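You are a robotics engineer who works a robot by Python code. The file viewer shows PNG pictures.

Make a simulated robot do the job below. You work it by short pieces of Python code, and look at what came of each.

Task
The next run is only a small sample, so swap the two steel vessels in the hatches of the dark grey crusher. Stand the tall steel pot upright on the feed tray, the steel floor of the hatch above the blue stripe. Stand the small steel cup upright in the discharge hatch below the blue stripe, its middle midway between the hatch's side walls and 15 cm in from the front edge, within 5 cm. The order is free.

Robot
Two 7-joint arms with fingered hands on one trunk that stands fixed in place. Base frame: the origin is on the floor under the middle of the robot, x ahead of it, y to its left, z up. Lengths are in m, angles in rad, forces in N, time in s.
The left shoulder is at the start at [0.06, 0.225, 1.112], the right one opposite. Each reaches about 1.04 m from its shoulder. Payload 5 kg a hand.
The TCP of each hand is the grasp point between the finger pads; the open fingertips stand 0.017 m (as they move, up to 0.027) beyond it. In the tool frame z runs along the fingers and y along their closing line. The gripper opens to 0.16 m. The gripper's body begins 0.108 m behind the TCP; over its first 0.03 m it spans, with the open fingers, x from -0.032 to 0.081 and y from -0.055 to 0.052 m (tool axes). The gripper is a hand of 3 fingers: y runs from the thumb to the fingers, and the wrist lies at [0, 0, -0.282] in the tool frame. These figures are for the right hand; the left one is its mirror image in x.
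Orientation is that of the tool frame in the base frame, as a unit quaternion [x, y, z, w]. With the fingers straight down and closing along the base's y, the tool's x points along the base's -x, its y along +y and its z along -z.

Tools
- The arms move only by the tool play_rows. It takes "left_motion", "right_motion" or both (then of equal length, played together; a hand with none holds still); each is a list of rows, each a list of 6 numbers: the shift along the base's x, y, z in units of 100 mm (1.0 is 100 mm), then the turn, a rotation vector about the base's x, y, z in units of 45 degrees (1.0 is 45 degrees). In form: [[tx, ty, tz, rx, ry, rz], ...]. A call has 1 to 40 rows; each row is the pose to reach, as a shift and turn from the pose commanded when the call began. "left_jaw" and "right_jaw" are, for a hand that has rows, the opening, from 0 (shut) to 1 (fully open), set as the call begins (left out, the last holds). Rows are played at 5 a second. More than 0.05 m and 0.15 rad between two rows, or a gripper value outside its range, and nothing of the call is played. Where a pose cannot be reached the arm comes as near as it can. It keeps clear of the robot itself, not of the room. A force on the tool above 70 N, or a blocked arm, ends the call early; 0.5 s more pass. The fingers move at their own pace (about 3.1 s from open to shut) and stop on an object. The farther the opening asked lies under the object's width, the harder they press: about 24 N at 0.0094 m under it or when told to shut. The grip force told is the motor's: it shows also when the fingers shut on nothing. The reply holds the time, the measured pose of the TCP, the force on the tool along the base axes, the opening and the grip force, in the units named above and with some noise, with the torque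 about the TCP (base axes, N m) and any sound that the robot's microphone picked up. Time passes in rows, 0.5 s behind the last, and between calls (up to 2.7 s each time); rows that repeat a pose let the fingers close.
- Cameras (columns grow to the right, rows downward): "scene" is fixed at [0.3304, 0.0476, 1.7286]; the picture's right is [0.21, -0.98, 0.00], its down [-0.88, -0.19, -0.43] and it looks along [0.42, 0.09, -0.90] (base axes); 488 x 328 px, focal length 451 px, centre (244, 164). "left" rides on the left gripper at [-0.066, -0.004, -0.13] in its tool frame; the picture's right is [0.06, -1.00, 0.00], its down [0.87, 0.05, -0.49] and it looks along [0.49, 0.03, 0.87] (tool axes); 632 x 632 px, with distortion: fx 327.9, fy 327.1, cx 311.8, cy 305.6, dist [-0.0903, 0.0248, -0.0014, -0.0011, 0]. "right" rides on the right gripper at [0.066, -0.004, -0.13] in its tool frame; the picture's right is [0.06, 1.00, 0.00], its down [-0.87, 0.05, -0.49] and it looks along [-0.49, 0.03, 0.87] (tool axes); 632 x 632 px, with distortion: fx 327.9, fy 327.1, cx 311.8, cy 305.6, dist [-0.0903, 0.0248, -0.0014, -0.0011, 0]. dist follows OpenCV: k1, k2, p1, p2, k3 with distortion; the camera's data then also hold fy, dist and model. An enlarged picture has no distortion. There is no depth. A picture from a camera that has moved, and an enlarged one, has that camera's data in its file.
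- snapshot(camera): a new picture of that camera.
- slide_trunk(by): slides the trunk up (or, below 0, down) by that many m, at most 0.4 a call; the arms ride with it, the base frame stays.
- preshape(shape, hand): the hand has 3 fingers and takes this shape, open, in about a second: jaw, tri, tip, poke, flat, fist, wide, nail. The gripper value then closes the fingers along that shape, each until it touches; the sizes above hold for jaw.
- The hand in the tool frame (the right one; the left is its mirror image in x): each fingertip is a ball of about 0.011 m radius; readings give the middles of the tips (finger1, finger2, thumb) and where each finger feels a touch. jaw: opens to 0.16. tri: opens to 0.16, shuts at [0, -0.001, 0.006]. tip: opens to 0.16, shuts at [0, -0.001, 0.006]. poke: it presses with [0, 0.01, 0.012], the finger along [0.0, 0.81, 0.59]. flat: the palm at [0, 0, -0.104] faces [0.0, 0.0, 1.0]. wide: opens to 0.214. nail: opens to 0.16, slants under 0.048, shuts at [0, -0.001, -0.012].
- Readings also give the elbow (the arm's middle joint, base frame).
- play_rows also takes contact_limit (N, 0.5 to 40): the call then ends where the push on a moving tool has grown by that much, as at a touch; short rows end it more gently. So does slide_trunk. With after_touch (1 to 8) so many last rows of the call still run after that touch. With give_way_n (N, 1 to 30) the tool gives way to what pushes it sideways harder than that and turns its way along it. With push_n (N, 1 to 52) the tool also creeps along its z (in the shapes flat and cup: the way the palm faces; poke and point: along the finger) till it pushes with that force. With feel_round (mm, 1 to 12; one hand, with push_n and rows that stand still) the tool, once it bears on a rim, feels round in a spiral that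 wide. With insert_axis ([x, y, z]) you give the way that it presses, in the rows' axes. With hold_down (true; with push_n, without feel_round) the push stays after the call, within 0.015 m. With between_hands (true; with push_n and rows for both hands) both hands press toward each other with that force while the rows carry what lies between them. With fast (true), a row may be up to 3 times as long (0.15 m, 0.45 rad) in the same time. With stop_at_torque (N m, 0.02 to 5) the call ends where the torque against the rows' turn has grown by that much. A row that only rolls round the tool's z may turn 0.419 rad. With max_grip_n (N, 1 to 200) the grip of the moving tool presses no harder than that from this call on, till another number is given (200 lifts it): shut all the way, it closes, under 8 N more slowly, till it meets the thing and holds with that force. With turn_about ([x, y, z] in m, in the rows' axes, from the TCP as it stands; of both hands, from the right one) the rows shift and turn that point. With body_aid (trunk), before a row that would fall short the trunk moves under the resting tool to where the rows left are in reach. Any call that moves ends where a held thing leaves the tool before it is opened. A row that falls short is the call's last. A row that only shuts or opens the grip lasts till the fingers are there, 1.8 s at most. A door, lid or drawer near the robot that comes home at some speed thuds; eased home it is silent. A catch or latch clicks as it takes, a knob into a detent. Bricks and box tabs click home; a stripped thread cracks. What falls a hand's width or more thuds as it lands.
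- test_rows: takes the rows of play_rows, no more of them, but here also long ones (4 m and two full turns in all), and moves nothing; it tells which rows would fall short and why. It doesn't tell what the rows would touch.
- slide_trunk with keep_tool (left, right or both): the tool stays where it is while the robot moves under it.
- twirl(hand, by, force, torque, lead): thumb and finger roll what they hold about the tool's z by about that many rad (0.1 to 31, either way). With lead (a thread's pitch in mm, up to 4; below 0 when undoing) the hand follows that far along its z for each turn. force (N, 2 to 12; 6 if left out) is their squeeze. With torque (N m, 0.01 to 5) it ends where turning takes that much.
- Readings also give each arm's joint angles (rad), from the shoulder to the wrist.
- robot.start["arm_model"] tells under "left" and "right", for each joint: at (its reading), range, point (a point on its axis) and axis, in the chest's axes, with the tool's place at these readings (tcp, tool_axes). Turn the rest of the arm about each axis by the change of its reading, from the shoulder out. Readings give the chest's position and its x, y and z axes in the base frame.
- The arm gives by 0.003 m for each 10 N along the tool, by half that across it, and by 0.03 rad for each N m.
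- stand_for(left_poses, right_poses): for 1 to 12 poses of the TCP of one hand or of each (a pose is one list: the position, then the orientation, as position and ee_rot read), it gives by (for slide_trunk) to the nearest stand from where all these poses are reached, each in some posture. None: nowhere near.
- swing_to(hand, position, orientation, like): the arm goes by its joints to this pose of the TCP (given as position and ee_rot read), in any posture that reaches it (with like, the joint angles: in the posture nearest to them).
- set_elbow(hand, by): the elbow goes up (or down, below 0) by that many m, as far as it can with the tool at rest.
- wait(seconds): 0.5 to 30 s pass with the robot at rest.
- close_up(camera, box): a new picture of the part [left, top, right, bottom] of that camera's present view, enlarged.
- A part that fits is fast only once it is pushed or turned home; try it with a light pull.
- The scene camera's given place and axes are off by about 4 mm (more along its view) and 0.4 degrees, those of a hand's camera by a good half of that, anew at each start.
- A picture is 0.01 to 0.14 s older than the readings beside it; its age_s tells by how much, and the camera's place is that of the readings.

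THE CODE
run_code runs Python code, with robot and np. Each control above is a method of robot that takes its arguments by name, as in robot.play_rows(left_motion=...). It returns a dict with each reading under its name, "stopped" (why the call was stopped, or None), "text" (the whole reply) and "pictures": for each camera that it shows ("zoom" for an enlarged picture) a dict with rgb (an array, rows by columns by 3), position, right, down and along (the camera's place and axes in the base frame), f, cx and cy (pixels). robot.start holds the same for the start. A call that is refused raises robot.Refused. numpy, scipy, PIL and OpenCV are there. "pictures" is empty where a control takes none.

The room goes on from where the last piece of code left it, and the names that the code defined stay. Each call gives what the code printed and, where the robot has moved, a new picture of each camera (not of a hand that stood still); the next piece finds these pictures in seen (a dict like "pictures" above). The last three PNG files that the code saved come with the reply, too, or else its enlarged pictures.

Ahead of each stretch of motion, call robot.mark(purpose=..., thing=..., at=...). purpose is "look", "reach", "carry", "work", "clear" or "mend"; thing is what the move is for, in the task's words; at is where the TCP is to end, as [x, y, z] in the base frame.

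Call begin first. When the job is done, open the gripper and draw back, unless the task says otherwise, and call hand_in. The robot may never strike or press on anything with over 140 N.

Request:
begin()

```text
The code runs in /workdir/runs/start0.
clock: 0.0
left_position: [0.4579, 0.2699, 1.1979]
left_ee_rot: [0.0, 1.0, 0.0, 0.0]
left_ft_force: [-0.4, -0.1, -0.2]
left_ft_torque: [-0.01, -0.02, 0.01]
left_opening: 0.1598
left_finger_force: 0.3
left_shape: jaw
left_fingertips: [[-0.0147, 0.0906, 0.006], [0.015, 0.0906, 0.0056], [-0.0001, -0.0921, 0.0048]]
left_joint angles: [-0.183, 0.037, 0.019, 1.768, -0.866, 1.703, 1.321]
left_elbow: [0.114, 0.3509, 1.4893]
right_position: [0.5219, -0.1067, 1.1304]
right_ee_rot: [0.0, 1.0, 0.0, 0.0]
right_ft_force: [0.4, 0.5, 0.0]
right_ft_torque: [0.0, 0.04, 0.03]
right_opening: 0.16
right_finger_force: 0.1
right_shape: jaw
right_fingertips: [[0.0153, 0.0898, 0.0072], [-0.0155, 0.0903, 0.0068], [0.0006, -0.0918, 0.005]]
right_joint angles: [-0.454, 0.354, -0.028, 1.691, -0.757, 1.497, -1.456]
right_elbow: [0.2186, -0.2788, 1.4774]
trunk travel left (down, up): [-0.5, 0.09]
chest position: [0.0005, -0.0003, 1.1161]
chest axes: [[1.0, -0.0002, -0.0001], [0.0002, 1.0, 0.0], [0.0001, 0.0, 1.0]]
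at 0 s; pictures: scene, right, left
```

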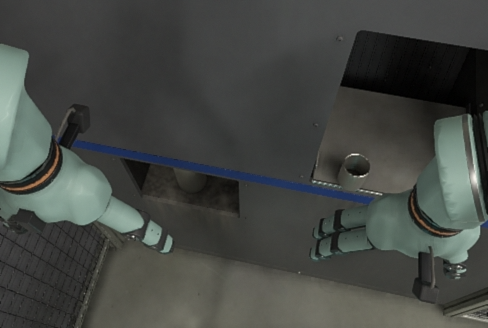

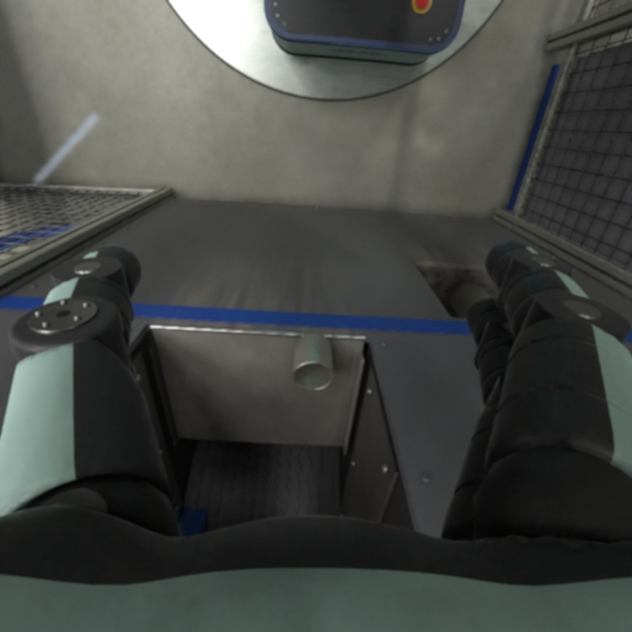

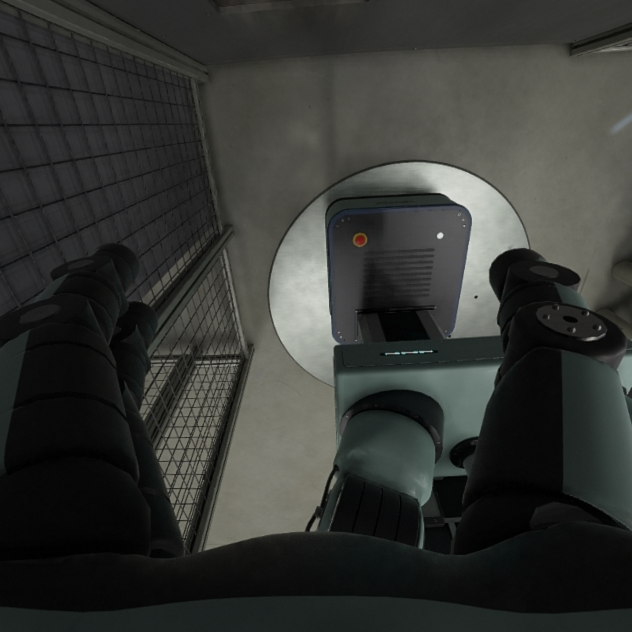

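```python
import pprint
from PIL import Image
print(robot.start.keys())
pprint.pprint(robot.start['arm_model'])
for k,p in robot.start['pictures'].items():
    print(k,{a:b for a,b in p.items() if a!='rgb'})
    
Image.fromarray(robot.start['pictures']['scene']['rgb']).resize((1464,984),Image.LANCZOS).save('scene.png')
```

```text
dict_keys(['stopped', 'text', 'clock', 'left_position', 'left_ee_rot', 'left_ft_force', 'left_ft_torque', 'left_opening', 'left_finger_force', 'left_shape', 'left_fingertips', 'left_joint angles', 'left_elbow', 'right_position', 'right_ee_rot', 'right_ft_force', 'right_ft_torque', 'right_opening', 'right_finger_force', 'right_shape', 'right_fingertips', 'right_joint angles', 'right_elbow', 'trunk travel left (down, up)', 'chest position', 'chest axes', 'pictures', 'arm_model'])
{'left': {'at': [-0.18378,
                 0.03752,
                 0.01885,
                 1.76767,
                 -0.86638,
                 1.70362,
                 1.32156],
          'axis': [[-0.0001, 0.3429, 0.9394],
                   [0.1828, 0.9236, -0.3371],
                   [-0.0368, -0.3362, -0.9411],
                   [0.2014, 0.9199, -0.3365],
                   [-0.9528, 0.2637, 0.1508],
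                   [-0.2135, 0.8392, 0.5001],
                   [0.0, 0.0001, 1.0]],
          'point': [[0.0599, 0.1662, -0.1653],
                    [0.0599, 0.2248, -0.0049],
                    [0.0644, 0.2653, 0.1085],
                    [0.1128, 0.3519, 0.3744],
                    [0.2294, 0.3334, 0.3935],
                    [0.4583, 0.2701, 0.3573],
                    [0.4583, 0.2701, 0.2873]],
          'range': [[-2.25147, 2.25147],
                    [-1.46608, 2.05949],
                    [-2.56563, 2.56563],
                    [0.03491, 2.56563],
                    [-2.86234, 2.86234],
                    [-2.86234, 2.86234],
                    [-3.00197, 3.00197]],
          'slides': [False, False, False, False, False, False, False],
          'tcp': [0.4583, 0.27, 0.0756],
          'tool_axes': [[-1.0, 0.0001, 0.0],
                        [0.0001, 1.0, -0.0001],
                        [0.0, -0.0001, -1.0]]},
 'right': {'at': [-0.45379,
                  0.3536,
                  -0.02862,
                  1.69157,
                  -0.75817,
                  1.49819,
                  -1.45543],
           'axis': [[0.0001, 0.3429, -0.9394],
                    [-0.4383, 0.8443, 0.3082],
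                    [0.3112, -0.1792, 0.9333],
                    [-0.414, 0.8584, 0.3028],
                    [0.8117, 0.4987, -0.304],
                    [-0.0996, 0.8606, -0.4995],
                    [0.0001, 0.0009, -1.0]],
           'point': [[0.0599, -0.1663, -0.1654],
                     [0.0599, -0.2249, -0.0049],
                     [0.0974, -0.2465, 0.1075],
                     [0.2182, -0.2781, 0.3624],
                     [0.326, -0.2264, 0.3632],
                     [0.521, -0.1066, 0.2902],
                     [0.521, -0.1065, 0.2202]],
           'range': [[-2.25147, 2.25147],
                     [-1.46608, 2.05949],
                     [-2.56563, 2.56563],
                     [0.03491, 2.56563],
                     [-2.86234, 2.86234],
                     [-2.86234, 2.86234],
                     [-3.00197, 3.00197]],
           'slides': [False, False, False, False, False, False, False],
           'tcp': [0.5211, -0.1063, 0.0084],
           'tool_axes': [[-1.0, 0.0, -0.0001],
                         [0.0, 1.0, 0.0008],
                         [0.0001, 0.0009, -1.0]]}}
scene {'position': array([0.3304, 0.0476, 1.7286]), 'right': array([ 0.2074, -0.9782,  0.    ]), 'down': array([-0.8822, -0.1871, -0.4322]), 'along': array([ 0.4228,  0.0896, -0.9018]), 'f': 450.6, 'cx': 244.0, 'cy': 164.0, 'age_s': 0.022}
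right {'position': array([ 0.4563, -0.1114,  1.2604]), 'right': array([-0.0625,  0.9981,  0.001 ]), 'down': array([0.869 , 0.054 , 0.4917]), 'along': array([ 0.4907,  0.0316, -0.8708]), 'f': 327.9, 'cx': 311.8, 'cy': 305.6, 'fy': 327.1, 'dist': array([-0.0903,  0.0248, -0.0014, -0.0011,  0.    ]), 'model': 'radial', 'age_s': 0.02}
left {'position': array([0.5252, 0.2661, 1.3269]), 'right': array([-0.0635, -0.9979,  0.002 ]), 'down': array([-0.8694,  0.0563,  0.491 ]), 'along': array([-0.4901,  0.0294, -0.8712]), 'f': 327.9, 'cx': 311.8, 'cy': 305.6, 'fy': 327.1, 'dist': array([-0.0903,  0.0248, -0.0014, -0.0011,  0.    ]), 'model': 'radial', 'age_s': 0.053}
at 0 s; pictures: scene.png
```

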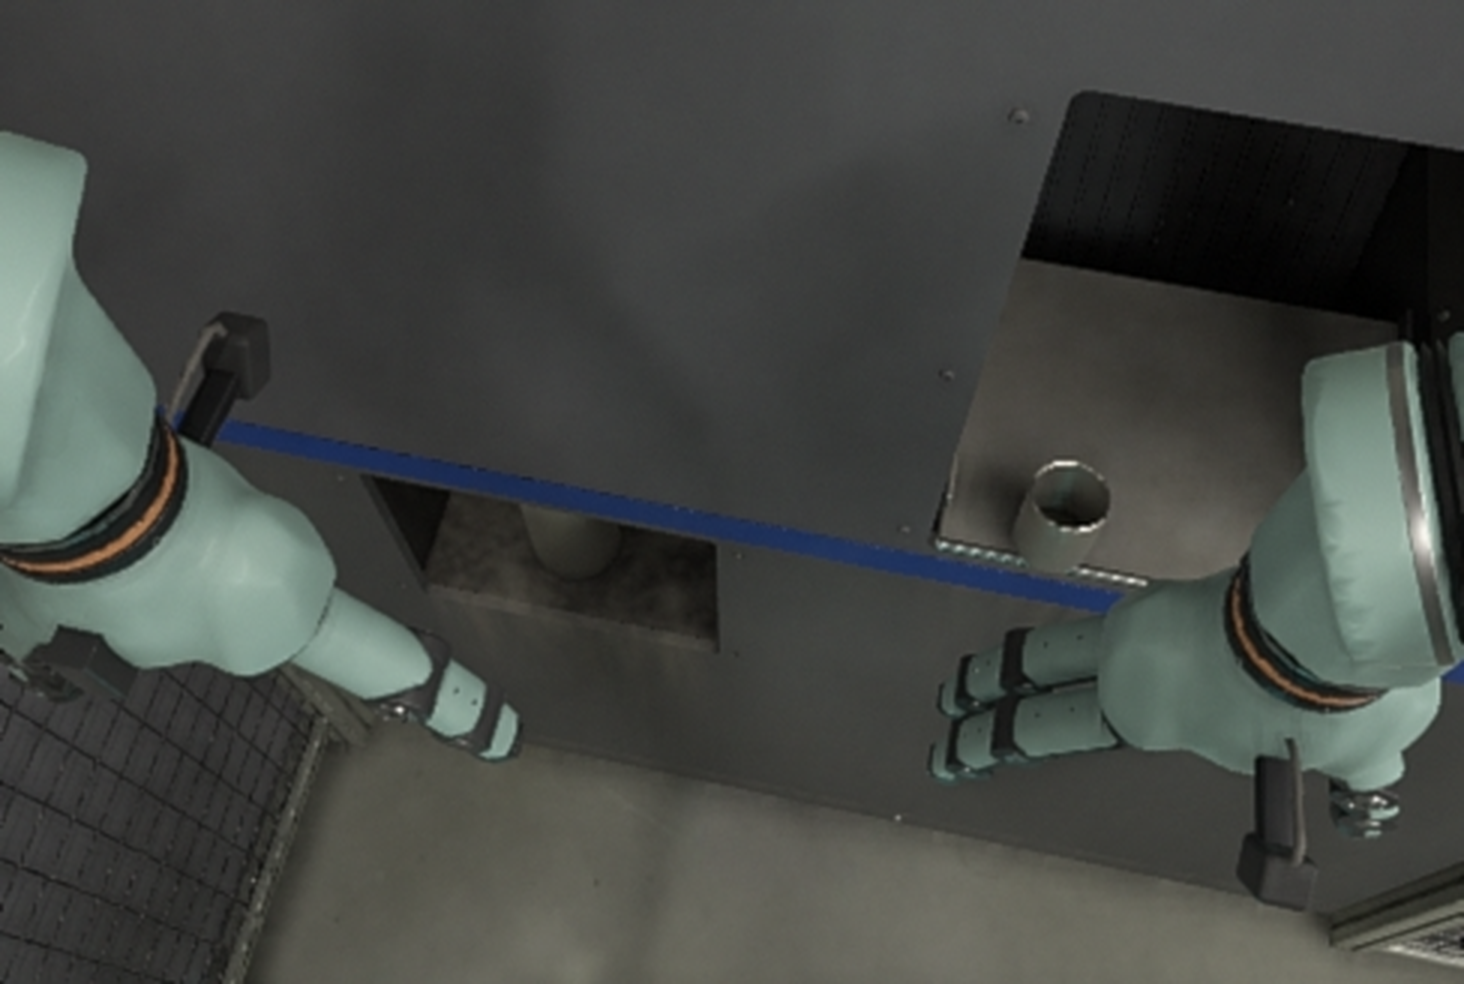

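```python
import cv2
def show(p,name,gamma=0.6,scale=1):
    im=(255*(p['rgb']/255.)**gamma).astype(np.uint8)
    I=Image.fromarray(im)
    if scale!=1: I=I.resize((int(I.width*scale),int(I.height*scale)),Image.LANCZOS)
    I.save(name)
def info(p): print({a:b for a,b in p.items() if a!='rgb'}, p['rgb'].shape)
z1=robot.close_up(camera='scene',box=[110,130,260,240])['pictures']['zoom']; info(z1); show(z1,'z1.png',0.55)
z2=robot.close_up(camera='scene',box=[290,120,410,220])['pictures']['zoom']; info(z2); show(z2,'z2.png',0.7)
z3=robot.close_up(camera='right',box=[400,230,520,350])['pictures']['zoom']; info(z3); show(z3,'z3.png',0.7)
```

```text
{'position': array([0.3304, 0.0476, 1.7286]), 'right': array([ 0.2074, -0.9782,  0.    ]), 'down': array([-0.8822, -0.1871, -0.4322]), 'along': array([ 0.4228,  0.0896, -0.9018]), 'f': 1343.6, 'cx': 419.9, 'cy': 101.4, 'age_s': 0.022} (328, 488, 3)
{'position': array([0.3304, 0.0476, 1.7286]), 'right': array([ 0.2074, -0.9782,  0.    ]), 'down': array([-0.8822, -0.1871, -0.4322]), 'along': array([ 0.4228,  0.0896, -0.9018]), 'f': 1477.9, 'cx': -103.7, 'cy': 144.3, 'age_s': 0.022} (328, 488, 3)
{'position': array([ 0.4563, -0.1114,  1.2604]), 'right': array([-0.0625,  0.9981,  0.001 ]), 'down': array([0.869 , 0.054 , 0.4917]), 'along': array([ 0.4907,  0.0316, -0.8708]), 'f': 1617.9, 'cx': -438.7, 'cy': 395.4, 'age_s': 0.02} (632, 632, 3)
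at 0 s; pictures: z1.png, z2.png, z3.png
```

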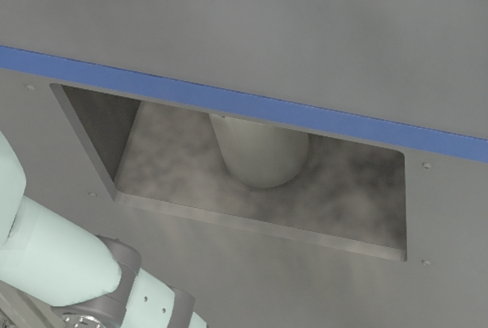

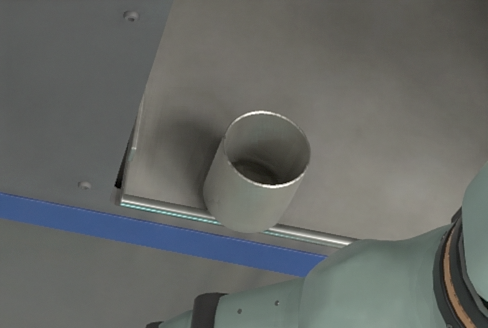

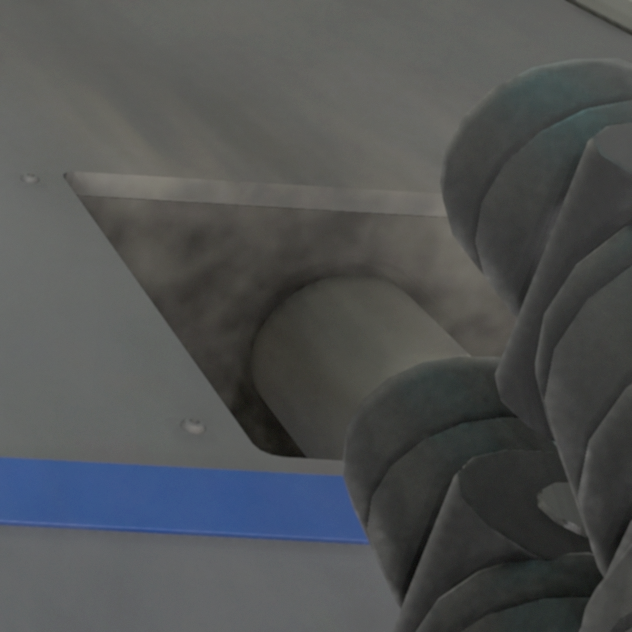

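```python
z4=robot.close_up(camera='right',box=[270,300,390,420])['pictures']['zoom']; info(z4); show(z4,'z4.png',0.7)
z5=robot.close_up(camera='right',box=[110,290,430,610])['pictures']['zoom']; info(z5); show(z5,'z5.png',0.6)
z6=robot.close_up(camera='left',box=[170,0,410,100])['pictures']['zoom']; info(z6); show(z6,'z6.png',0.5)
```

```text
{'position': array([ 0.4563, -0.1114,  1.2604]), 'right': array([-0.0625,  0.9981,  0.001 ]), 'down': array([0.869 , 0.054 , 0.4917]), 'along': array([ 0.4907,  0.0316, -0.8708]), 'f': 1692.4, 'cx': 219.4, 'cy': 29.0, 'age_s': 0.02} (632, 632, 3)
{'position': array([ 0.4563, -0.1114,  1.2604]), 'right': array([-0.0625,  0.9981,  0.001 ]), 'down': array([0.869 , 0.054 , 0.4917]), 'along': array([ 0.4907,  0.0316, -0.8708]), 'f': 594.5, 'cx': 398.1, 'cy': 28.8, 'age_s': 0.02} (632, 632, 3)
{'position': array([0.5252, 0.2661, 1.3269]), 'right': array([-0.0635, -0.9979,  0.002 ]), 'down': array([-0.8694,  0.0563,  0.491 ]), 'along': array([-0.4901,  0.0294, -0.8712]), 'f': 804.4, 'cx': 372.6, 'cy': 883.7, 'age_s': 0.053} (632, 632, 3)
at 0 s; pictures: z4.png, z5.png, z6.png
```

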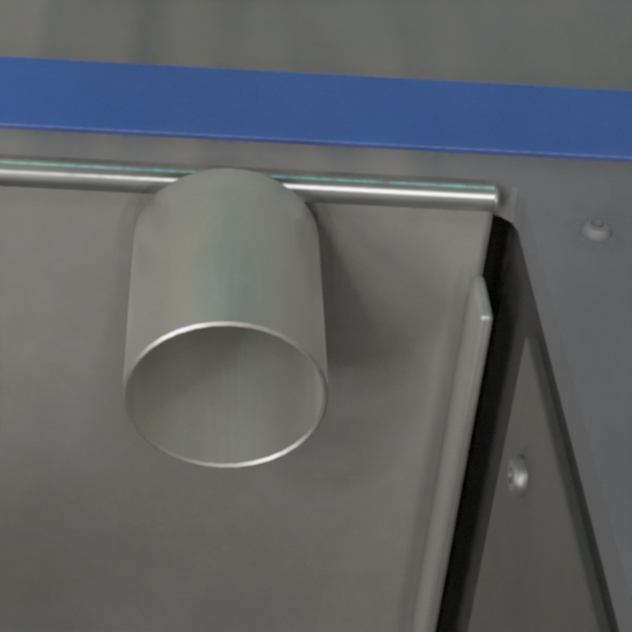

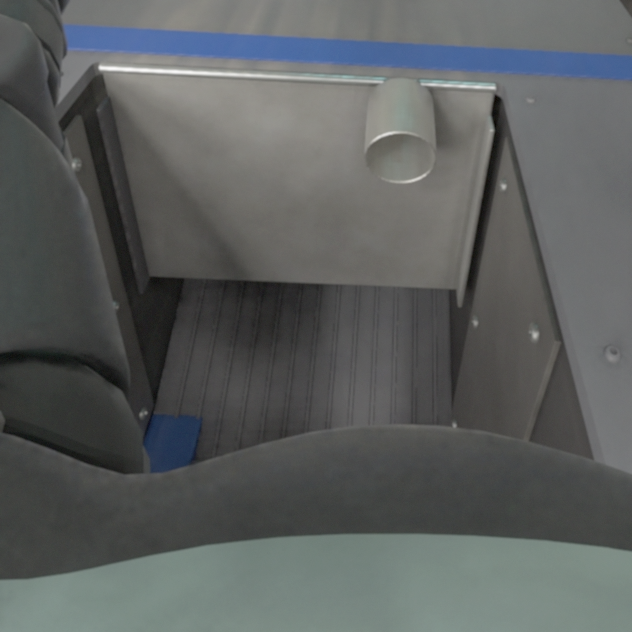

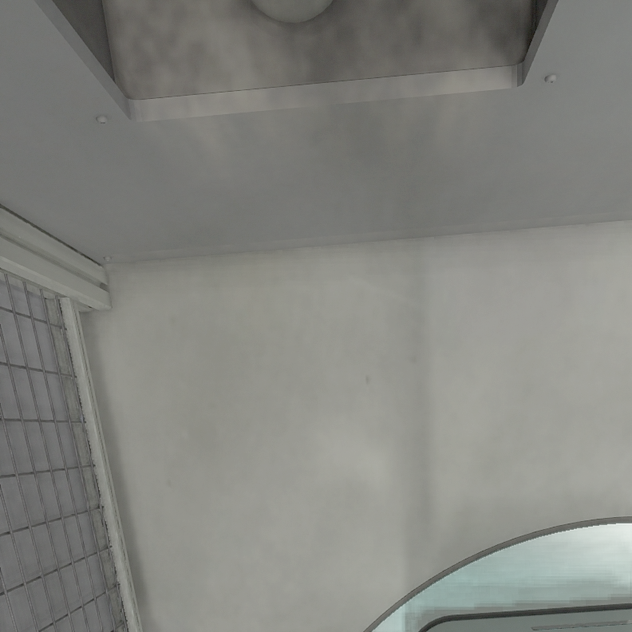

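```python
np.set_printoptions(precision=4,suppress=True)
def ray(p,u,v):
    if 'dist' in p and p.get('dist') is not None:
        K=np.array([[p['f'],0,p['cx']],[0,p.get('fy',p['f']),p['cy']],[0,0,1]])
        x,y=cv2.undistortPoints(np.array([[[u,v]]],float),K,np.array(p['dist']))[0,0]
    else:
        x=(u-p['cx'])/p['f'];y=(v-p['cy'])/p['f']
    d=np.array(p['along'])+x*np.array(p['right'])+y*np.array(p['down'])
    return np.array(p['position']),d/np.linalg.norm(d)
def tri(*obs):
    A=np.zeros((3,3));b=np.zeros(3);R=[]
    for p,u,v in obs:
        o,d=ray(p,u,v);M=np.eye(3)-np.outer(d,d);A+=M;b+=M@o;R.append((o,M))
    X=np.linalg.solve(A,b)
    return X,[round(float(np.linalg.norm(M@(X-o))),4) for o,M in R]
def hit(p,u,v,ax,val):
    o,d=ray(p,u,v);return o+d*(val-o[ax])/d[ax]
def proj(p,X):
    X=np.atleast_2d(X)-np.array(p['position'])
    c=np.stack([X@p['right'],X@p['down'],X@p['along']],1)
    if p.get('dist') is not None:
        K=np.array([[p['f'],0,p['cx']],[0,p.get('fy',p['f']),p['cy']],[0,0,1]])
        return cv2.projectPoints(c,np.zeros(3),np.zeros(3),K,np.array(p['dist']))[0][:,0]
    return np.stack([p['cx']+p['f']*c[:,0]/c[:,2],p['cy']+p['f']*c[:,1]/c[:,2]],1)
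print('bolt LBR',tri((z1,426,262),(z3,29,178),(z6,551,78)))
print('bolt LTR',tri((z1,427,166),(z3,192,427)))
print('bolt LBL',tri((z1,92,194),(z6,101,119)))
print('corner BR',tri((z1,406,261),(z3,65,174),(z6,521,86)))
print('corner BL',tri((z1,114,201),(z6,133,121)))
print('corner TR',tri((z1,405,152),(z3,258,455)))
print('bolt UBL',tri((z2,85,185),(z4,596,229)))
print('bolt UML',tri((z2,131,16),(z5,612,353)))
print('cup rim',tri((z2,267,148),(z4,226,394)))
print('tray bead end',tri((z2,122,201),(z4,497,197)))
print('floor line',hit(z6,106,262,2,0),hit(z6,630,221,2,0))
S=robot.start['pictures']['scene']
print(hit(S,530/3,743/3,2,0),hit(S,1320/3,912/3,2,0))
```

```text
bolt LBR (array([0.7285, 0.1255, 0.549 ]), [0.0041, 0.002, 0.0059])
bolt LTR (array([0.7248, 0.1248, 0.7789]), [0.0017, 0.0017])
bolt LBL (array([0.7411, 0.459 , 0.5087]), [0.0033, 0.0033])
corner BR (array([0.7284, 0.1449, 0.5402]), [0.004, 0.0018, 0.0054])
corner BL (array([0.7361, 0.4334, 0.5165]), [0.0035, 0.0035])
corner TR (array([0.726 , 0.1423, 0.7942]), [0.0014, 0.0014])
bolt UBL (array([0.7244, 0.0097, 0.8832]), [0.0009, 0.0009])
bolt UML (array([0.7265, 0.0101, 1.0869]), [0.001, 0.001])
cup rim (array([ 0.7484, -0.0908,  0.9305]), [0.0004, 0.0004])
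tray bead end (array([ 0.7246, -0.0156,  0.8698]), [0.001, 0.001])
floor line [0.7403 0.6018 0.    ] [ 0.7394 -0.0839  0.    ]
[0.7317 0.4015 0.    ] [ 0.729  -0.6098  0.    ]
at 0 s; pictures: none, as the robot has not moved
```

```python
XF=0.727
for n,(u,v) in dict(BR=(406,261),BL=(114,201),TR=(405,152),TL=(49,82)).items(): print(n,hit(z1,u,v,0,XF))
print('z3 BR',hit(z3,65,174,0,XF),'TR',hit(z3,258,455,0,XF))
print('z6 BR',hit(z6,521,86,0,XF),'BL',hit(z6,133,121,0,XF))
print('upper TL',hit(S,1075/3,90/3,0,XF),'top',hit(S,1460/3,150/3,0,XF),'BL',hit(S,935/3,545/3,0,XF))
print('upper right cam: BL',hit(z4,515,188,0,XF),'BR',hit(z5,97,64,0,XF),hit(z5,60,105,0,XF))
print('stripe',hit(z4,300,75,0,XF),hit(z4,300,142,0,XF))
for zt in (0.865,0.87):
  print('tray back',hit(z5,150,277,2,zt),hit(z5,457,288,2,zt),hit(S,1022/3,258/3,2,zt),hit(S,1398/3,320/3,2,zt))
  print('tray front',hit(z5,105,72,2,zt),hit(z5,493,93,2,zt))
# cup rim
for u,v in [(124,394),(329,394),(226,322),(226,467)]: print('rim r',hit(z4,u,v,2,0.9305))
for u,v in [(223,146),(311,152),(265,111),(268,186)]: print('rim s',hit(z2,u,v,2,0.9305))
for zt in (0.86,0.865,0.87):
  print('cup base front',hit(z4,228,168,2,zt),hit(z2,243,233,2,zt))
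for zt in (0.535,0.54,):
  print('pot base',hit(z1,265,188,2,zt),hit(z1,226,165,2,zt),hit(z1,310,150,2,zt))
  print('pot base r',hit(z3,345,277,2,zt),hit(z3,253,360,2,zt),hit(z3,400,290,2,zt))
  print('pot base l',hit(z6,293,23,2,zt),hit(z6,252,2,2,zt),hit(z6,332,2,2,zt))
```

```text
BR [0.727  0.1449 0.5318]
BL [0.727  0.4292 0.5346]
TR [0.727  0.1433 0.7884]
TL [0.727  0.4275 0.7897]
z3 BR [0.727  0.1459 0.5399] TR [0.727  0.1416 0.7951]
z6 BR [0.727  0.1482 0.5665] BL [0.727  0.4222 0.5627]
upper TL [ 0.727  -0.0077  1.3129] top [ 0.727  -0.1565  1.3138] BL [ 0.727  -0.0135  0.8597]
upper right cam: BL [ 0.727  -0.0097  0.8629] BR [ 0.727  -0.3335  0.8631] [ 0.727  -0.336   0.9172]
stripe [ 0.727  -0.0687  0.8065] [ 0.727  -0.0704  0.8448]
tray back [ 0.9786 -0.3266  0.865 ] [ 0.9764 -0.0186  0.865 ] [ 0.9779 -0.0442  0.865 ] [ 0.9803 -0.3282  0.865 ]
tray front [ 0.733  -0.3274  0.865 ] [ 0.7342 -0.0162  0.865 ]
tray back [ 0.972  -0.3238  0.87  ] [ 0.9699 -0.0198  0.87  ] [ 0.9741 -0.0436  0.87  ] [ 0.9765 -0.3261  0.87  ]
tray front [ 0.7295 -0.3247  0.87  ] [ 0.7307 -0.0174  0.87  ]
rim r [ 0.7503 -0.117   0.9305]
rim r [ 0.7471 -0.0649  0.9305]
rim r [ 0.7254 -0.0926  0.9305]
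rim r [ 0.7737 -0.0895  0.9305]
rim s [ 0.744  -0.0646  0.9305]
rim s [ 0.751  -0.1165  0.9305]
rim s [ 0.7727 -0.0868  0.9305]
rim s [ 0.7234 -0.0936  0.9305]
cup base front [ 0.7272 -0.0916  0.86  ] [ 0.7222 -0.0939  0.86  ]
cup base front [ 0.7238 -0.0918  0.865 ] [ 0.72   -0.0931  0.865 ]
cup base front [ 0.7204 -0.0921  0.87  ] [ 0.7177 -0.0922  0.87  ]
pot base [0.7695 0.2919 0.535 ] [0.7848 0.3348 0.535 ] [0.8169 0.2595 0.535 ]
pot base r [0.7739 0.2977 0.535 ] [0.8226 0.2649 0.535 ] [0.7792 0.3271 0.535 ]
pot base l [0.7783 0.3046 0.535 ] [0.7906 0.332  0.535 ] [0.787  0.2762 0.535 ]
pot base [0.7677 0.2909 0.54  ] [0.7829 0.3336 0.54  ] [0.8148 0.2586 0.54  ]
pot base r [0.7717 0.2949 0.54  ] [0.8201 0.2623 0.54  ] [0.777  0.3241 0.54  ]
pot base l [0.7767 0.3044 0.54  ] [0.7889 0.3316 0.54  ] [0.7854 0.2762 0.54  ]
at 0 s; pictures: none, as the robot has not moved
```

```python
from scipy.spatial.transform import Rotation as Rot, Slerp
L0=robot.start['pictures']['left'];R0=robot.start['pictures']['right']
for uv in [(207,80),(200,85),(222,230),(232,232),(250,350),(205,545),(572,48)]: print('L',uv,hit(L0,*uv,2,0))
for uv in [(172,195),(160,188),(40,185),(0,185),(495,213),(512,207),(555,66),(548,42)]: print('R',uv,hit(R0,*uv,2,0))
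AM=robot.start['arm_model']
def fk(side,q,chest=np.array([0.0005,-0.0003,1.1161])):
    m=AM[side];Rm=np.eye(3);t=np.zeros(3);pts=[];axs=[]
    for i in range(7):
        a=np.array(m['axis'][i]);a/=np.linalg.norm(a);p=np.array(m['point'][i])
        pts.append(Rm@p+t+chest);axs.append(Rm@a)
        r=Rot.from_rotvec(a*(q[i]-m['at'][i])).as_matrix()
        t=Rm@(p-r@p)+t;Rm=Rm@r
    return Rm@np.array(m['tcp'])+t+chest,Rm@np.array(m['tool_axes']).T,np.array(pts),np.array(axs)
def ori(pitch,yaw=0):
    # fingers point ahead, pitched down by pitch deg, yawed about z; camera of the left hand on top
    return Rot.from_euler('z',yaw,degrees=True)*Rot.from_euler('y',-(90-pitch),degrees=True)*Rot.from_quat([0,1,0,0])
def ikstep(side,q,p,R,it=30):
    q=np.array(q,float);rg=np.array(AM[side]['range'])
    for _ in range(it):
        P,M,pts,axs=fk(side,q)
        e=np.r_[p-P,0.3*(R*Rot.from_matrix(M).inv()).as_rotvec()]
        if np.linalg.norm(e)<1e-4:break
        J=np.vstack([np.cross(axs,P-pts).T,0.3*axs.T])
        q=np.clip(q+J.T@np.linalg.solve(J@J.T+1e-4*np.eye(6),e),rg[:,0],rg[:,1])
    return q,np.linalg.norm(e)
print(ori(18).as_matrix())
poses=[([0.62,0.298,0.66],18,0),([0.813,0.298,0.63],18,0),([0.64,0.298,0.66],18,0),([0.64,-0.195,0.99],18,-10),([0.835,-0.195,0.96],18,-10),([0.66,-0.091,0.92],18,0),([0.748,-0.091,0.908],18,0),([0.65,0.286,0.62],18,0),([0.877,0.286,0.583],18,0)]
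print(robot.stand_for(left_poses=[list(p)+list(ori(a,b).as_quat()) for p,a,b in poses])['text'])
q=np.array(AM['left']['at']);p0=np.array(robot.start['left_position']);r0=Rot.from_quat([0,1,0,0])
for p,a,b in poses:
    p=np.array(p);r=ori(a,b);sl=Slerp([0,1],Rot.concatenate([r0,r]))
    for s in np.linspace(0,1,40): q,e=ikstep('left',q,p0+(p-p0)*s,sl(s))
    p0,r0=p,r;print(p,q,round(e,4),fk('left',q)[2][3])
```

```text
L (207, 80) [0.6959 0.6145 0.    ]
L (200, 85) [0.6831 0.6419 0.    ]
L (222, 230) [0.1624 0.6592 0.    ]
L (232, 232) [ 0.1509  0.619  -0.    ]
L (250, 350) [-0.4589  0.6388  0.    ]
L (205, 545) [-2.5549  1.3874  0.    ]
L (572, 48) [ 0.7274 -0.6403  0.    ]
R (172, 195) [ 0.7194 -0.6229  0.    ]
R (160, 188) [ 0.6953 -0.6657  0.    ]
R (40, 185) [ 0.7007 -1.1398  0.    ]
R (0, 185) [ 0.7068 -1.3035  0.    ]
R (495, 213) [0.7054 0.6264 0.    ]
R (512, 207) [0.6763 0.6883 0.    ]
R (555, 66) [0.2105 0.6801 0.    ]
R (548, 42) [0.1508 0.6311 0.    ]
[[-0.309   0.      0.9511]
 [ 0.      1.      0.    ]
 [-0.9511  0.     -0.309 ]]
by: 0.0
[0.62  0.298 0.66 ] [ 0.8554  1.1183  0.3623  2.5656 -2.8623  1.6548  3.002 ] 0.4932 [0.3182 0.5324 1.1509]
[0.813 0.298 0.63 ] [ 1.0038  1.6749  0.8438  1.7393 -2.8623  1.0254  3.002 ] 0.3422 [0.298  0.5011 0.9385]
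[0.64  0.298 0.66 ] [ 0.9027  1.1549  0.4199  2.526  -2.8623  1.5982  3.002 ] 0.4823 [0.3093 0.5412 1.1337]
[ 0.64  -0.195  0.99 ] [-0.2526  1.1842  0.7109  1.9728 -2.8623  1.7838  3.002 ] 0.1017 [0.425  0.154  1.2691]
[ 0.835 -0.195  0.96 ] [-0.1446  1.3902  0.7261  1.3756 -2.8623  1.2458  3.002 ] 0.0539 [0.4528 0.1612 1.1807]
[ 0.66  -0.091  0.92 ] [-0.1506  1.2056  0.5973  2.0734 -2.8623  1.9187  3.002 ] 0.1606 [0.4394 0.1885 1.245 ]
[ 0.748 -0.091  0.908] [-0.0712  1.2773  0.6111  1.8286 -2.8623  1.6773  3.002 ] 0.1406 [0.4515 0.2066 1.209 ]
[0.65  0.286 0.62 ] [ 0.8439  1.2281  0.3612  2.4413 -2.8623  1.5851  3.002 ] 0.49 [0.3302 0.5245 1.1089]
[0.877 0.286 0.583] [ 0.92    2.0186  1.1813  1.2433 -2.8623  0.6764  3.002 ] 0.3278 [0.3045 0.4056 0.8458]
at 0 s; pictures: scene
```

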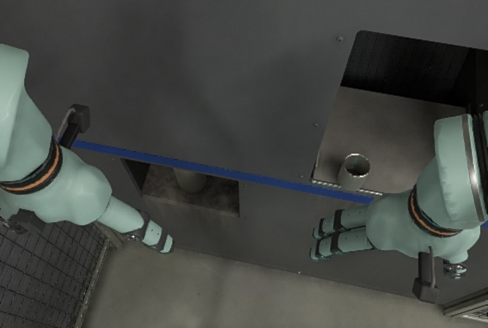

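```python
from scipy.optimize import least_squares
def iks(side,p,R,n=60,chest=np.array([0.0005,-0.0003,1.1161]),seed=0):
    rg=np.array(AM[side]['range']);rng=np.random.default_rng(seed);out=[]
    def f(q):
        P,M,_,_=fk(side,q,chest);return np.r_[p-P,0.3*(R*Rot.from_matrix(M).inv()).as_rotvec()]
    for _ in range(n):
        q0=rng.uniform(rg[:,0],rg[:,1]);q0[:4]=np.array(AM[side]['at'][:4])+rng.normal(0,0.5,4);q0=np.clip(q0,rg[:,0]+.01,rg[:,1]-.01)
        r=least_squares(f,q0,bounds=(rg[:,0],rg[:,1]),max_nfev=40)
        if r.cost<1e-8: out.append(r.x)
    return out
np.set_printoptions(precision=3,suppress=True,linewidth=160)
for p,a,b in [poses[0],poses[4],poses[8]]:
    print(p)
    sol=iks('left',np.array(p),ori(a,b),n=25)
    for q in sorted(sol,key=lambda q:(np.sign(q[5]),q[2])): print('  ',q,fk('left',q)[2][3])
def mkrows(cur_p,cur_R,P,Rs):
    return [list(np.r_[(np.array(p)-cur_p)/0.1,(r*cur_R.inv()).as_rotvec()/(np.pi/4)]) for p,r in zip(P,Rs)]
p0=np.array(robot.start['left_position']);r0=Rot.from_quat([0,1,0,0])
sl=Slerp([0,1],Rot.concatenate([r0,ori(18)]));ss=np.linspace(0,1,21)[1:]
rows=mkrows(p0,r0,[p0+(np.array([0.62,0.298,0.66])-p0)*s for s in ss],[sl(s) for s in ss])
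print(robot.test_rows(left_motion=rows)['text'])
```

```text
[0.62, 0.298, 0.66]
   [ 0.168  1.471 -0.39   2.01   0.485 -2.039  2.218] [0.455 0.303 1.087]
   [ 0.182  1.465 -0.376  2.01   0.472 -2.034  2.199] [0.454 0.308 1.087]
   [ 0.368  1.41  -0.204  2.01   0.303 -1.95   1.947] [0.433 0.376 1.084]
   [ 0.502  1.391 -0.08   2.01   0.187 -1.874  1.77 ] [0.411 0.42  1.076]
   [ 0.504  1.391 -0.077  2.01   0.185 -1.872  1.767] [0.411 0.421 1.075]
   [ 0.542  1.389 -0.042  2.01   0.153 -1.848  1.717] [0.404 0.433 1.072]
   [ 0.599  1.388  0.011  2.01   0.107 -1.811  1.644] [0.393 0.449 1.066]
   [ 1.063  1.496  0.442  2.01  -0.23  -1.441  1.03 ] [0.271 0.546 0.988]
   [ 1.114  1.521  0.489  2.01  -0.26  -1.393  0.959] [0.255 0.551 0.976]
   [ 1.196  1.569  0.563  2.01  -0.307 -1.312  0.839] [0.227 0.557 0.955]
   [ 1.294  1.637  0.651  2.01  -0.354 -1.209  0.686] [0.192 0.559 0.928]
   [ 0.243  1.443 -0.321  2.009  2.223  2.01  -2.359] [0.449 0.331 1.087]
   [ 0.268  1.435 -0.297  2.009  2.212  1.999 -2.382] [0.446 0.341 1.087]
   [ 0.31   1.423 -0.258  2.009  2.195  1.979 -2.418] [0.441 0.356 1.086]
   [ 0.545  1.389 -0.039  2.009  2.124  1.846 -2.596] [0.403 0.433 1.072]
[0.835, -0.195, 0.96]
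   [-1.188  1.672 -1.199  1.365  0.174 -0.276  2.673] [ 0.243 -0.129  1.182]
   [-0.993  1.393 -0.72   1.365  0.871 -0.492  1.605] [ 0.301 -0.063  1.261]
   [-0.947  1.356 -0.632  1.365  0.911 -0.544  1.509] [ 0.312 -0.048  1.269]
   [-0.858  1.303 -0.473  1.365  0.953 -0.639  1.367] [ 0.333 -0.021  1.278]
   [-0.857  1.303 -0.472  1.365  0.954 -0.639  1.366] [ 0.333 -0.021  1.279]
   [-0.817  1.285 -0.403  1.365  0.964 -0.679  1.314] [ 0.342 -0.009  1.281]
   [-0.657  1.242 -0.138  1.365  0.974 -0.827  1.144] [0.375 0.035 1.279]
   [-0.567  1.237  0.007  1.365  0.966 -0.904  1.061] [0.391 0.059 1.273]
   [-0.511  1.239  0.097  1.365  0.957 -0.95   1.013] [0.401 0.073 1.267]
   [-0.445  1.249  0.204  1.365  0.944 -1.004  0.955] [0.412 0.09  1.257]
   [-0.359  1.272  0.346  1.365  0.92  -1.074  0.878] [0.425 0.111 1.241]
   [ 2.084 -1.457  2.288  1.365  0.777 -0.414  1.788] [ 0.283 -0.084  1.245]
   [-1.231  1.831 -1.416  1.365  2.652  0.311  0.13 ] [ 0.225 -0.143  1.129]
   [-1.221  1.778 -1.345  1.365  2.806  0.288 -0.088] [ 0.23  -0.14   1.147]
   [-0.483  1.243  0.142  1.365 -2.707  0.973 -2.67 ] [0.405 0.08  1.263]
[0.877, 0.286, 0.583]
   [ 0.203  1.74  -0.314  0.954  0.11  -1.014  1.867] [0.44  0.274 0.982]
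   [ 0.211  1.738 -0.298  0.954  0.1   -1.012  1.854] [0.439 0.276 0.982]
   [ 0.248  1.728 -0.225  0.954  0.057 -1.003  1.796] [0.437 0.288 0.981]
   [ 0.307  1.718 -0.109  0.954 -0.012 -0.983  1.704] [0.432 0.306 0.978]
   [ 0.492  1.731  0.248  0.954 -0.226 -0.894  1.41 ] [0.409 0.355 0.956]
   [ 0.512  1.736  0.287  0.954 -0.25  -0.882  1.377] [0.406 0.359 0.952]
   [ 0.576  1.76   0.417  0.954 -0.326 -0.837  1.265] [0.394 0.373 0.94 ]
   [ 0.641  1.793  0.555  0.954 -0.406 -0.785  1.144] [0.381 0.384 0.924]
   [ 0.666  1.809  0.609  0.954 -0.436 -0.763  1.095] [0.375 0.387 0.918]
   [ 0.308  1.718 -0.108  0.954  2.605  0.983 -1.962] [0.432 0.306 0.978]
   [ 0.332  1.716 -0.061  0.954  2.582  0.974 -1.994] [0.43  0.314 0.976]
   [ 0.344  1.716 -0.04   0.954  2.572  0.969 -2.009] [0.429 0.317 0.975]
every row is in reach
left fingertips at the last pose, as now bent (base frame): [[0.631, 0.389, 0.671], [0.621, 0.389, 0.642], [0.625, 0.206, 0.657]]
at 0 s; pictures: scene
```

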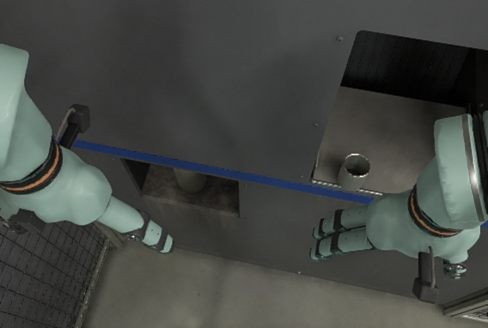

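```python
qs=np.array(AM['left']['at'])
pre=np.array([0.61,0.297,0.67]);RG=ori(18)
qg,e=ikstep('left',[0.25,1.44,-0.3,2.01,0.4,-2.0,2.1],pre,RG);print(qg,e)
for s in np.linspace(0,1,11):
    P,M,pts,_=fk('left',qs+(qg-qs)*s)
    tips=np.array([[0,0.1,0.017],[0,-0.1,0.017],[-0.09,0,-0.12]])@M.T+P
    print(round(s,1),P,'z',M[:,2],'elbow',pts[3],'maxx',tips[:,0].max().round(3),'y',tips[:,1].min().round(3),tips[:,1].max().round(3))
```

```text
[ 0.266  1.418 -0.299  2.057  0.412 -2.042  2.097] 4.939244736165438e-07
0.0 [0.459 0.27  1.192] z [ 0. -0. -1.] elbow [0.113 0.352 1.491] maxx 0.549 y 0.17 0.37
0.1 [0.536 0.261 1.12 ] z [ 0.106 -0.029 -0.994] elbow [0.168 0.344 1.481] maxx 0.612 y 0.161 0.36
0.2 [0.602 0.249 1.047] z [ 0.222 -0.081 -0.972] elbow [0.221 0.339 1.463] maxx 0.663 y 0.148 0.347
0.3 [0.656 0.239 0.976] z [ 0.344 -0.131 -0.93 ] elbow [0.271 0.336 1.437] maxx 0.699 y 0.138 0.336
0.4 [0.696 0.237 0.91 ] z [ 0.469 -0.161 -0.868] elbow [0.316 0.335 1.403] maxx 0.719 y 0.136 0.333
0.5 [0.722 0.245 0.849] z [ 0.591 -0.158 -0.791] elbow [0.356 0.335 1.363] maxx 0.733 y 0.144 0.34
0.6 [0.731 0.26  0.796] z [ 0.702 -0.123 -0.701] elbow [0.389 0.337 1.316] maxx 0.746 y 0.16 0.356
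0.7 [0.723 0.28  0.752] z [ 0.795 -0.067 -0.603] elbow [0.416 0.339 1.265] maxx 0.742 y 0.181 0.377
0.8 [0.699 0.298 0.716] z [ 0.866 -0.013 -0.5  ] elbow [0.434 0.341 1.21 ] maxx 0.721 y 0.199 0.396
0.9 [0.66  0.305 0.69 ] z [ 0.917  0.016 -0.398] elbow [0.444 0.343 1.152] maxx 0.681 y 0.206 0.405
1.0 [0.61  0.297 0.67 ] z [ 0.951  0.    -0.309] elbow [0.446 0.343 1.094] maxx 0.626 y 0.197 0.397
at 0 s; pictures: none, as the robot has not moved
```

```python
base=[(p0+(pre-p0)*s,sl(s)) for s in np.linspace(0,1,16)[1:]]
def T(seq):
    rows=mkrows(p0,r0,[a for a,b in seq],[b for a,b in seq])
    try: print(robot.test_rows(left_motion=rows)['text'])
    except robot.Refused as e: print('refused',e)
T(base+[(np.array(p),ori(a,b)) for p,a,b in poses[1:]])
for sg in (1,-1):
    print('roll',sg)
    T(base+[(pre,RG*Rot.from_euler('z',sg*0.3*k)) for k in range(1,12)])
```

```text
left hand would fall short: row 19 (row 19: the arm would meet the other arm; short by 0.025 m and 0.0 rad; another posture of the arm reaches the last pose; with body_aid the robot looks for a place from which the rows are in reach)
left fingertips at the last pose, as now bent (base frame): [[0.888, 0.377, 0.594], [0.878, 0.377, 0.565], [0.882, 0.194, 0.58]]
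roll 1
every row is in reach
left fingertips at the last pose, as now bent (base frame): [[0.607, 0.21, 0.639], [0.616, 0.205, 0.667], [0.62, 0.388, 0.681]]
roll -1
left hand would fall short: row 26 (row 26: joint 2, 5 at its end (1 is at the shoulder); short by 0.001 m and 0.611 rad; another posture of the arm reaches the last pose; with body_aid the robot looks for a place from which the rows are in reach)
left fingertips at the last pose, as now bent (base frame): [[0.616, 0.205, 0.666], [0.625, 0.21, 0.694], [0.611, 0.388, 0.653]]
at 0 s; pictures: scene
```

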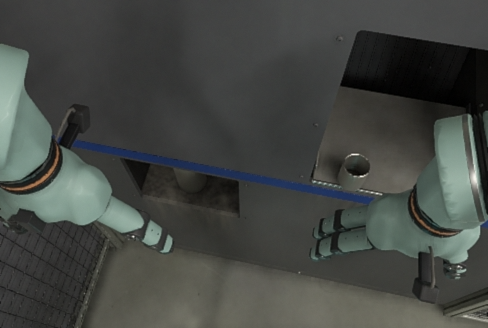

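```python
def swingcheck(qa,qb,side='left'):
    mx=-9;ey=-9;ym=9
    for s in np.linspace(0,1,21):
        P,M,pts,_=fk(side,qa+(qb-qa)*s)
        tips=np.array([[0.025,0.1,0.017],[-0.025,0.1,0.017],[0,-0.1,0.017],[-0.095,0,-0.11]])@M.T+P
        mx=max(mx,tips[:,0].max());ey=max(ey,pts[3][1]);ym=min(ym,tips[:,1].min())
    return round(mx,3),round(ey,3),round(ym,3)
for x in (0.50,0.54,0.58):
  for z in (0.70,0.76,0.82):
    for pt in (18,30):
        qq,e=ikstep('left',qg,np.array([x,0.297,z]),ori(pt))
        print(x,z,pt,qq,round(e,4),swingcheck(qs,qq))
```

```text
0.5 0.7 18 [ 0.484  1.412 -0.247  2.325  0.464 -2.457  2.114] 0.0 (np.float64(0.712), np.float64(0.417), np.float64(0.152))
0.5 0.7 30 [ 0.273  1.298 -0.347  2.423  0.413 -2.103  2.073] 0.0 (np.float64(0.677), np.float64(0.362), np.float64(0.136))
0.5 0.76 18 [ 0.445  1.272 -0.243  2.476  0.475 -2.462  2.109] 0.0 (np.float64(0.695), np.float64(0.42), np.float64(0.145))
0.5 0.76 30 [ 0.206  1.144 -0.374  2.555  0.389 -2.057  2.064] 0.0 (np.float64(0.659), np.float64(0.356), np.float64(0.133))
0.5 0.82 18 [ 0.378  1.116 -0.262  2.566  0.474 -2.425  2.109] 0.0234 (np.float64(0.689), np.float64(0.413), np.float64(0.142))
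0.5 0.82 30 [ 0.106  0.96  -0.431  2.566  0.328 -1.944  2.039] 0.0596 (np.float64(0.668), np.float64(0.352), np.float64(0.139))
0.54 0.7 18 [ 0.388  1.38  -0.259  2.263  0.45  -2.303  2.106] 0.0 (np.float64(0.725), np.float64(0.389), np.float64(0.142))
0.54 0.7 30 [ 0.183  1.269 -0.371  2.349  0.38  -1.939  2.069] 0.0 (np.float64(0.686), np.float64(0.352), np.float64(0.13))
0.54 0.76 18 [ 0.34   1.236 -0.263  2.408  0.456 -2.294  2.102] 0.0 (np.float64(0.707), np.float64(0.389), np.float64(0.136))
0.54 0.76 30 [ 0.115  1.113 -0.4    2.474  0.348 -1.88   2.053] 0.0 (np.float64(0.669), np.float64(0.352), np.float64(0.128))
0.54 0.82 18 [ 0.265  1.079 -0.291  2.536  0.443 -2.238  2.097] 0.0 (np.float64(0.689), np.float64(0.38), np.float64(0.131))
0.54 0.82 30 [ 0.027  0.939 -0.449  2.566  0.287 -1.764  2.02 ] 0.0067 (np.float64(0.655), np.float64(0.352), np.float64(0.13))
0.58 0.7 18 [ 0.302  1.358 -0.28   2.191  0.431 -2.152  2.099] 0.0 (np.float64(0.739), np.float64(0.363), np.float64(0.136))
0.58 0.7 30 [ 0.109  1.252 -0.399  2.267  0.343 -1.783  2.065] 0.0 (np.float64(0.7), np.float64(0.352), np.float64(0.128))
0.58 0.76 18 [ 0.247  1.212 -0.291  2.331  0.429 -2.131  2.093] 0.0 (np.float64(0.721), np.float64(0.36), np.float64(0.13))
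0.58 0.76 30 [ 0.043  1.097 -0.427  2.384  0.306 -1.718  2.044] 0.0 (np.float64(0.683), np.float64(0.352), np.float64(0.126))
0.58 0.82 18 [ 0.172  1.056 -0.322  2.45   0.407 -2.064  2.082] 0.0 (np.float64(0.703), np.float64(0.352), np.float64(0.126))
0.58 0.82 30 [-0.035  0.926 -0.468  2.48   0.247 -1.603  2.004] 0.0 (np.float64(0.668), np.float64(0.352), np.float64(0.128))
at 0 s; pictures: none, as the robot has not moved
```

```python
p1=np.array([0.53,0.297,0.72]);R1=ori(30)
q1,e=ikstep('left',qg,p1,R1);print(q1,e,swingcheck(qs,q1))
robot.mark(purpose='reach',thing='tall steel pot',at=[0.813,0.297,0.63])
r=robot.swing_to(hand='left',position=p1.tolist(),orientation=R1.as_quat().tolist(),like=q1.tolist())
print(r['text'])
```

```text
[ 0.184  1.225 -0.372  2.413  0.381 -1.966  2.066] 1.43640555159739e-06 (np.float64(0.678), np.float64(0.352), np.float64(0.13))
clock: 9.1
left_position: [0.5306, 0.298, 0.7201]
left_ee_rot: [0.0, 0.866, -0.002, 0.5]
left_ft_force: [0.9, -0.3, -0.1]
left_ft_torque: [-0.01, 0.01, -0.04]
left_opening: 0.1598
left_finger_force: 0.1
left_shape: jaw
left_fingertips: [[-0.0147, 0.0906, 0.006], [0.015, 0.0906, 0.0056], [-0.0001, -0.0921, 0.0048]]
left_joint angles: [0.265, 1.216, -0.305, 2.398, 0.34, -1.939, 1.976]
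left_elbow: [0.4331, 0.3674, 1.1672]
right_position: [0.5205, -0.1057, 1.1345]
right_ee_rot: [0.0, 1.0, 0.0, 0.0]
right_ft_force: [0.5, -0.3, 0.4]
right_ft_torque: [0.01, 0.02, 0.0]
right_opening: 0.1601
right_finger_force: 0.0
right_shape: jaw
right_fingertips: [[0.0149, 0.0904, 0.0055], [-0.0152, 0.0895, 0.0056], [0.0006, -0.0918, 0.005]]
right_joint angles: [-0.456, 0.353, -0.028, 1.684, -0.763, 1.511, -1.461]
right_elbow: [0.2153, -0.28, 1.4809]
trunk travel left (down, up): [-0.5, 0.09]
chest position: [0.0005, -0.0004, 1.1163]
chest axes: [[1.0, 0.0, 0.0], [0.0, 1.0, 0.0], [0.0, 0.0, 1.0]]
at 9 s; pictures: scene, right, left
```

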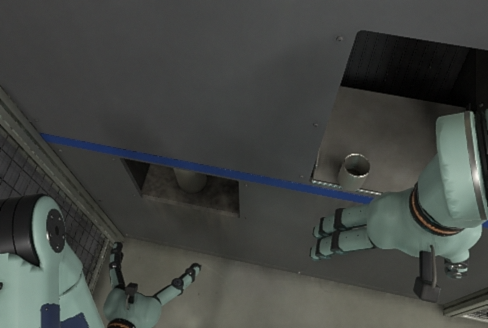

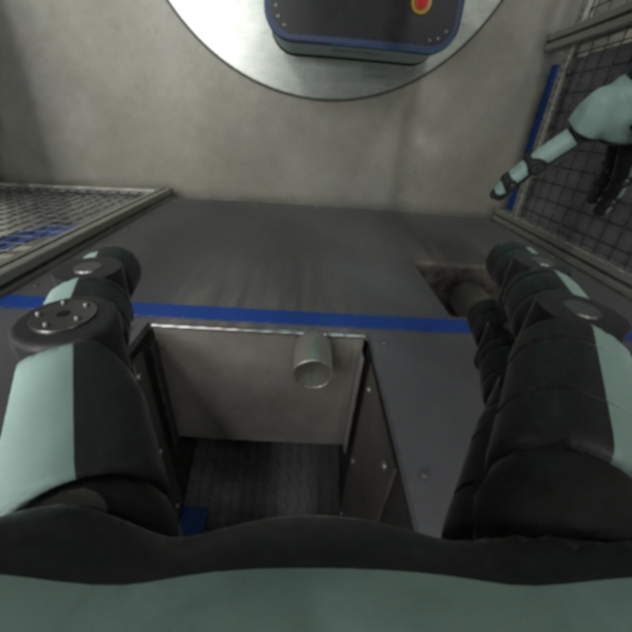

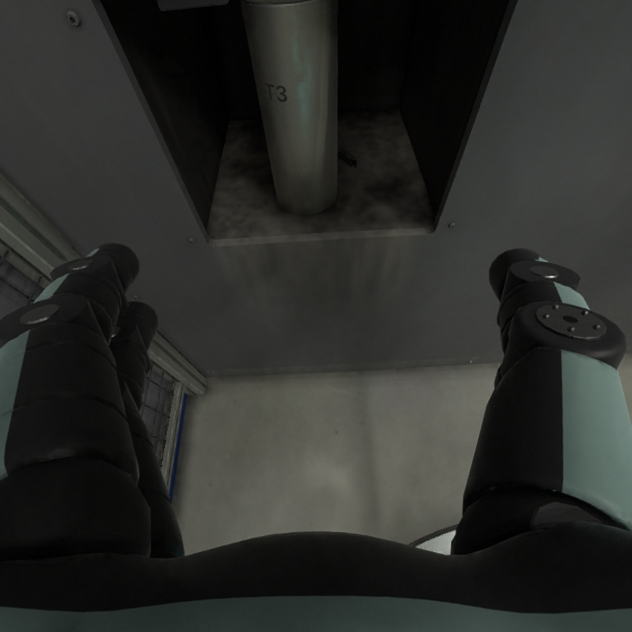

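```python
L1=seen['left'];info(L1)
a1=robot.close_up(camera='left',box=[150,0,470,260])['pictures']['zoom'];info(a1);show(a1,'a1.png',0.45)
a2=robot.close_up(camera='left',box=[130,0,360,110])['pictures']['zoom'];info(a2);show(a2,'a2.png',0.45)
a3=robot.close_up(camera='left',box=[260,110,400,250])['pictures']['zoom'];info(a3);show(a3,'a3.png',0.45)
```

```text
{'position': array([0.449, 0.293, 0.843]), 'right': array([-0.033, -0.998, -0.05 ]), 'down': array([-0.86 ,  0.054, -0.508]), 'along': array([ 0.509,  0.026, -0.86 ]), 'f': 327.9, 'cx': 311.8, 'cy': 305.6, 'fy': 327.1, 'dist': array([-0.09 ,  0.025, -0.001, -0.001,  0.   ]), 'model': 'radial', 'age_s': 0.035} (632, 632, 3)
{'position': array([0.449, 0.293, 0.843]), 'right': array([-0.033, -0.998, -0.05 ]), 'down': array([-0.86 ,  0.054, -0.508]), 'along': array([ 0.509,  0.026, -0.86 ]), 'f': 600.6, 'cx': 318.1, 'cy': 659.7, 'age_s': 0.035} (632, 632, 3)
{'position': array([0.449, 0.293, 0.843]), 'right': array([-0.033, -0.998, -0.05 ]), 'down': array([-0.86 ,  0.054, -0.508]), 'along': array([ 0.509,  0.026, -0.86 ]), 'f': 837.6, 'cx': 499.4, 'cy': 920.0, 'age_s': 0.035} (632, 632, 3)
{'position': array([0.449, 0.293, 0.843]), 'right': array([-0.033, -0.998, -0.05 ]), 'down': array([-0.86 ,  0.054, -0.508]), 'along': array([ 0.509,  0.026, -0.86 ]), 'f': 1408.0, 'cx': 233.7, 'cy': 871.7, 'age_s': 0.035} (632, 632, 3)
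at 9 s; pictures: a1.png, a2.png, a3.png
```

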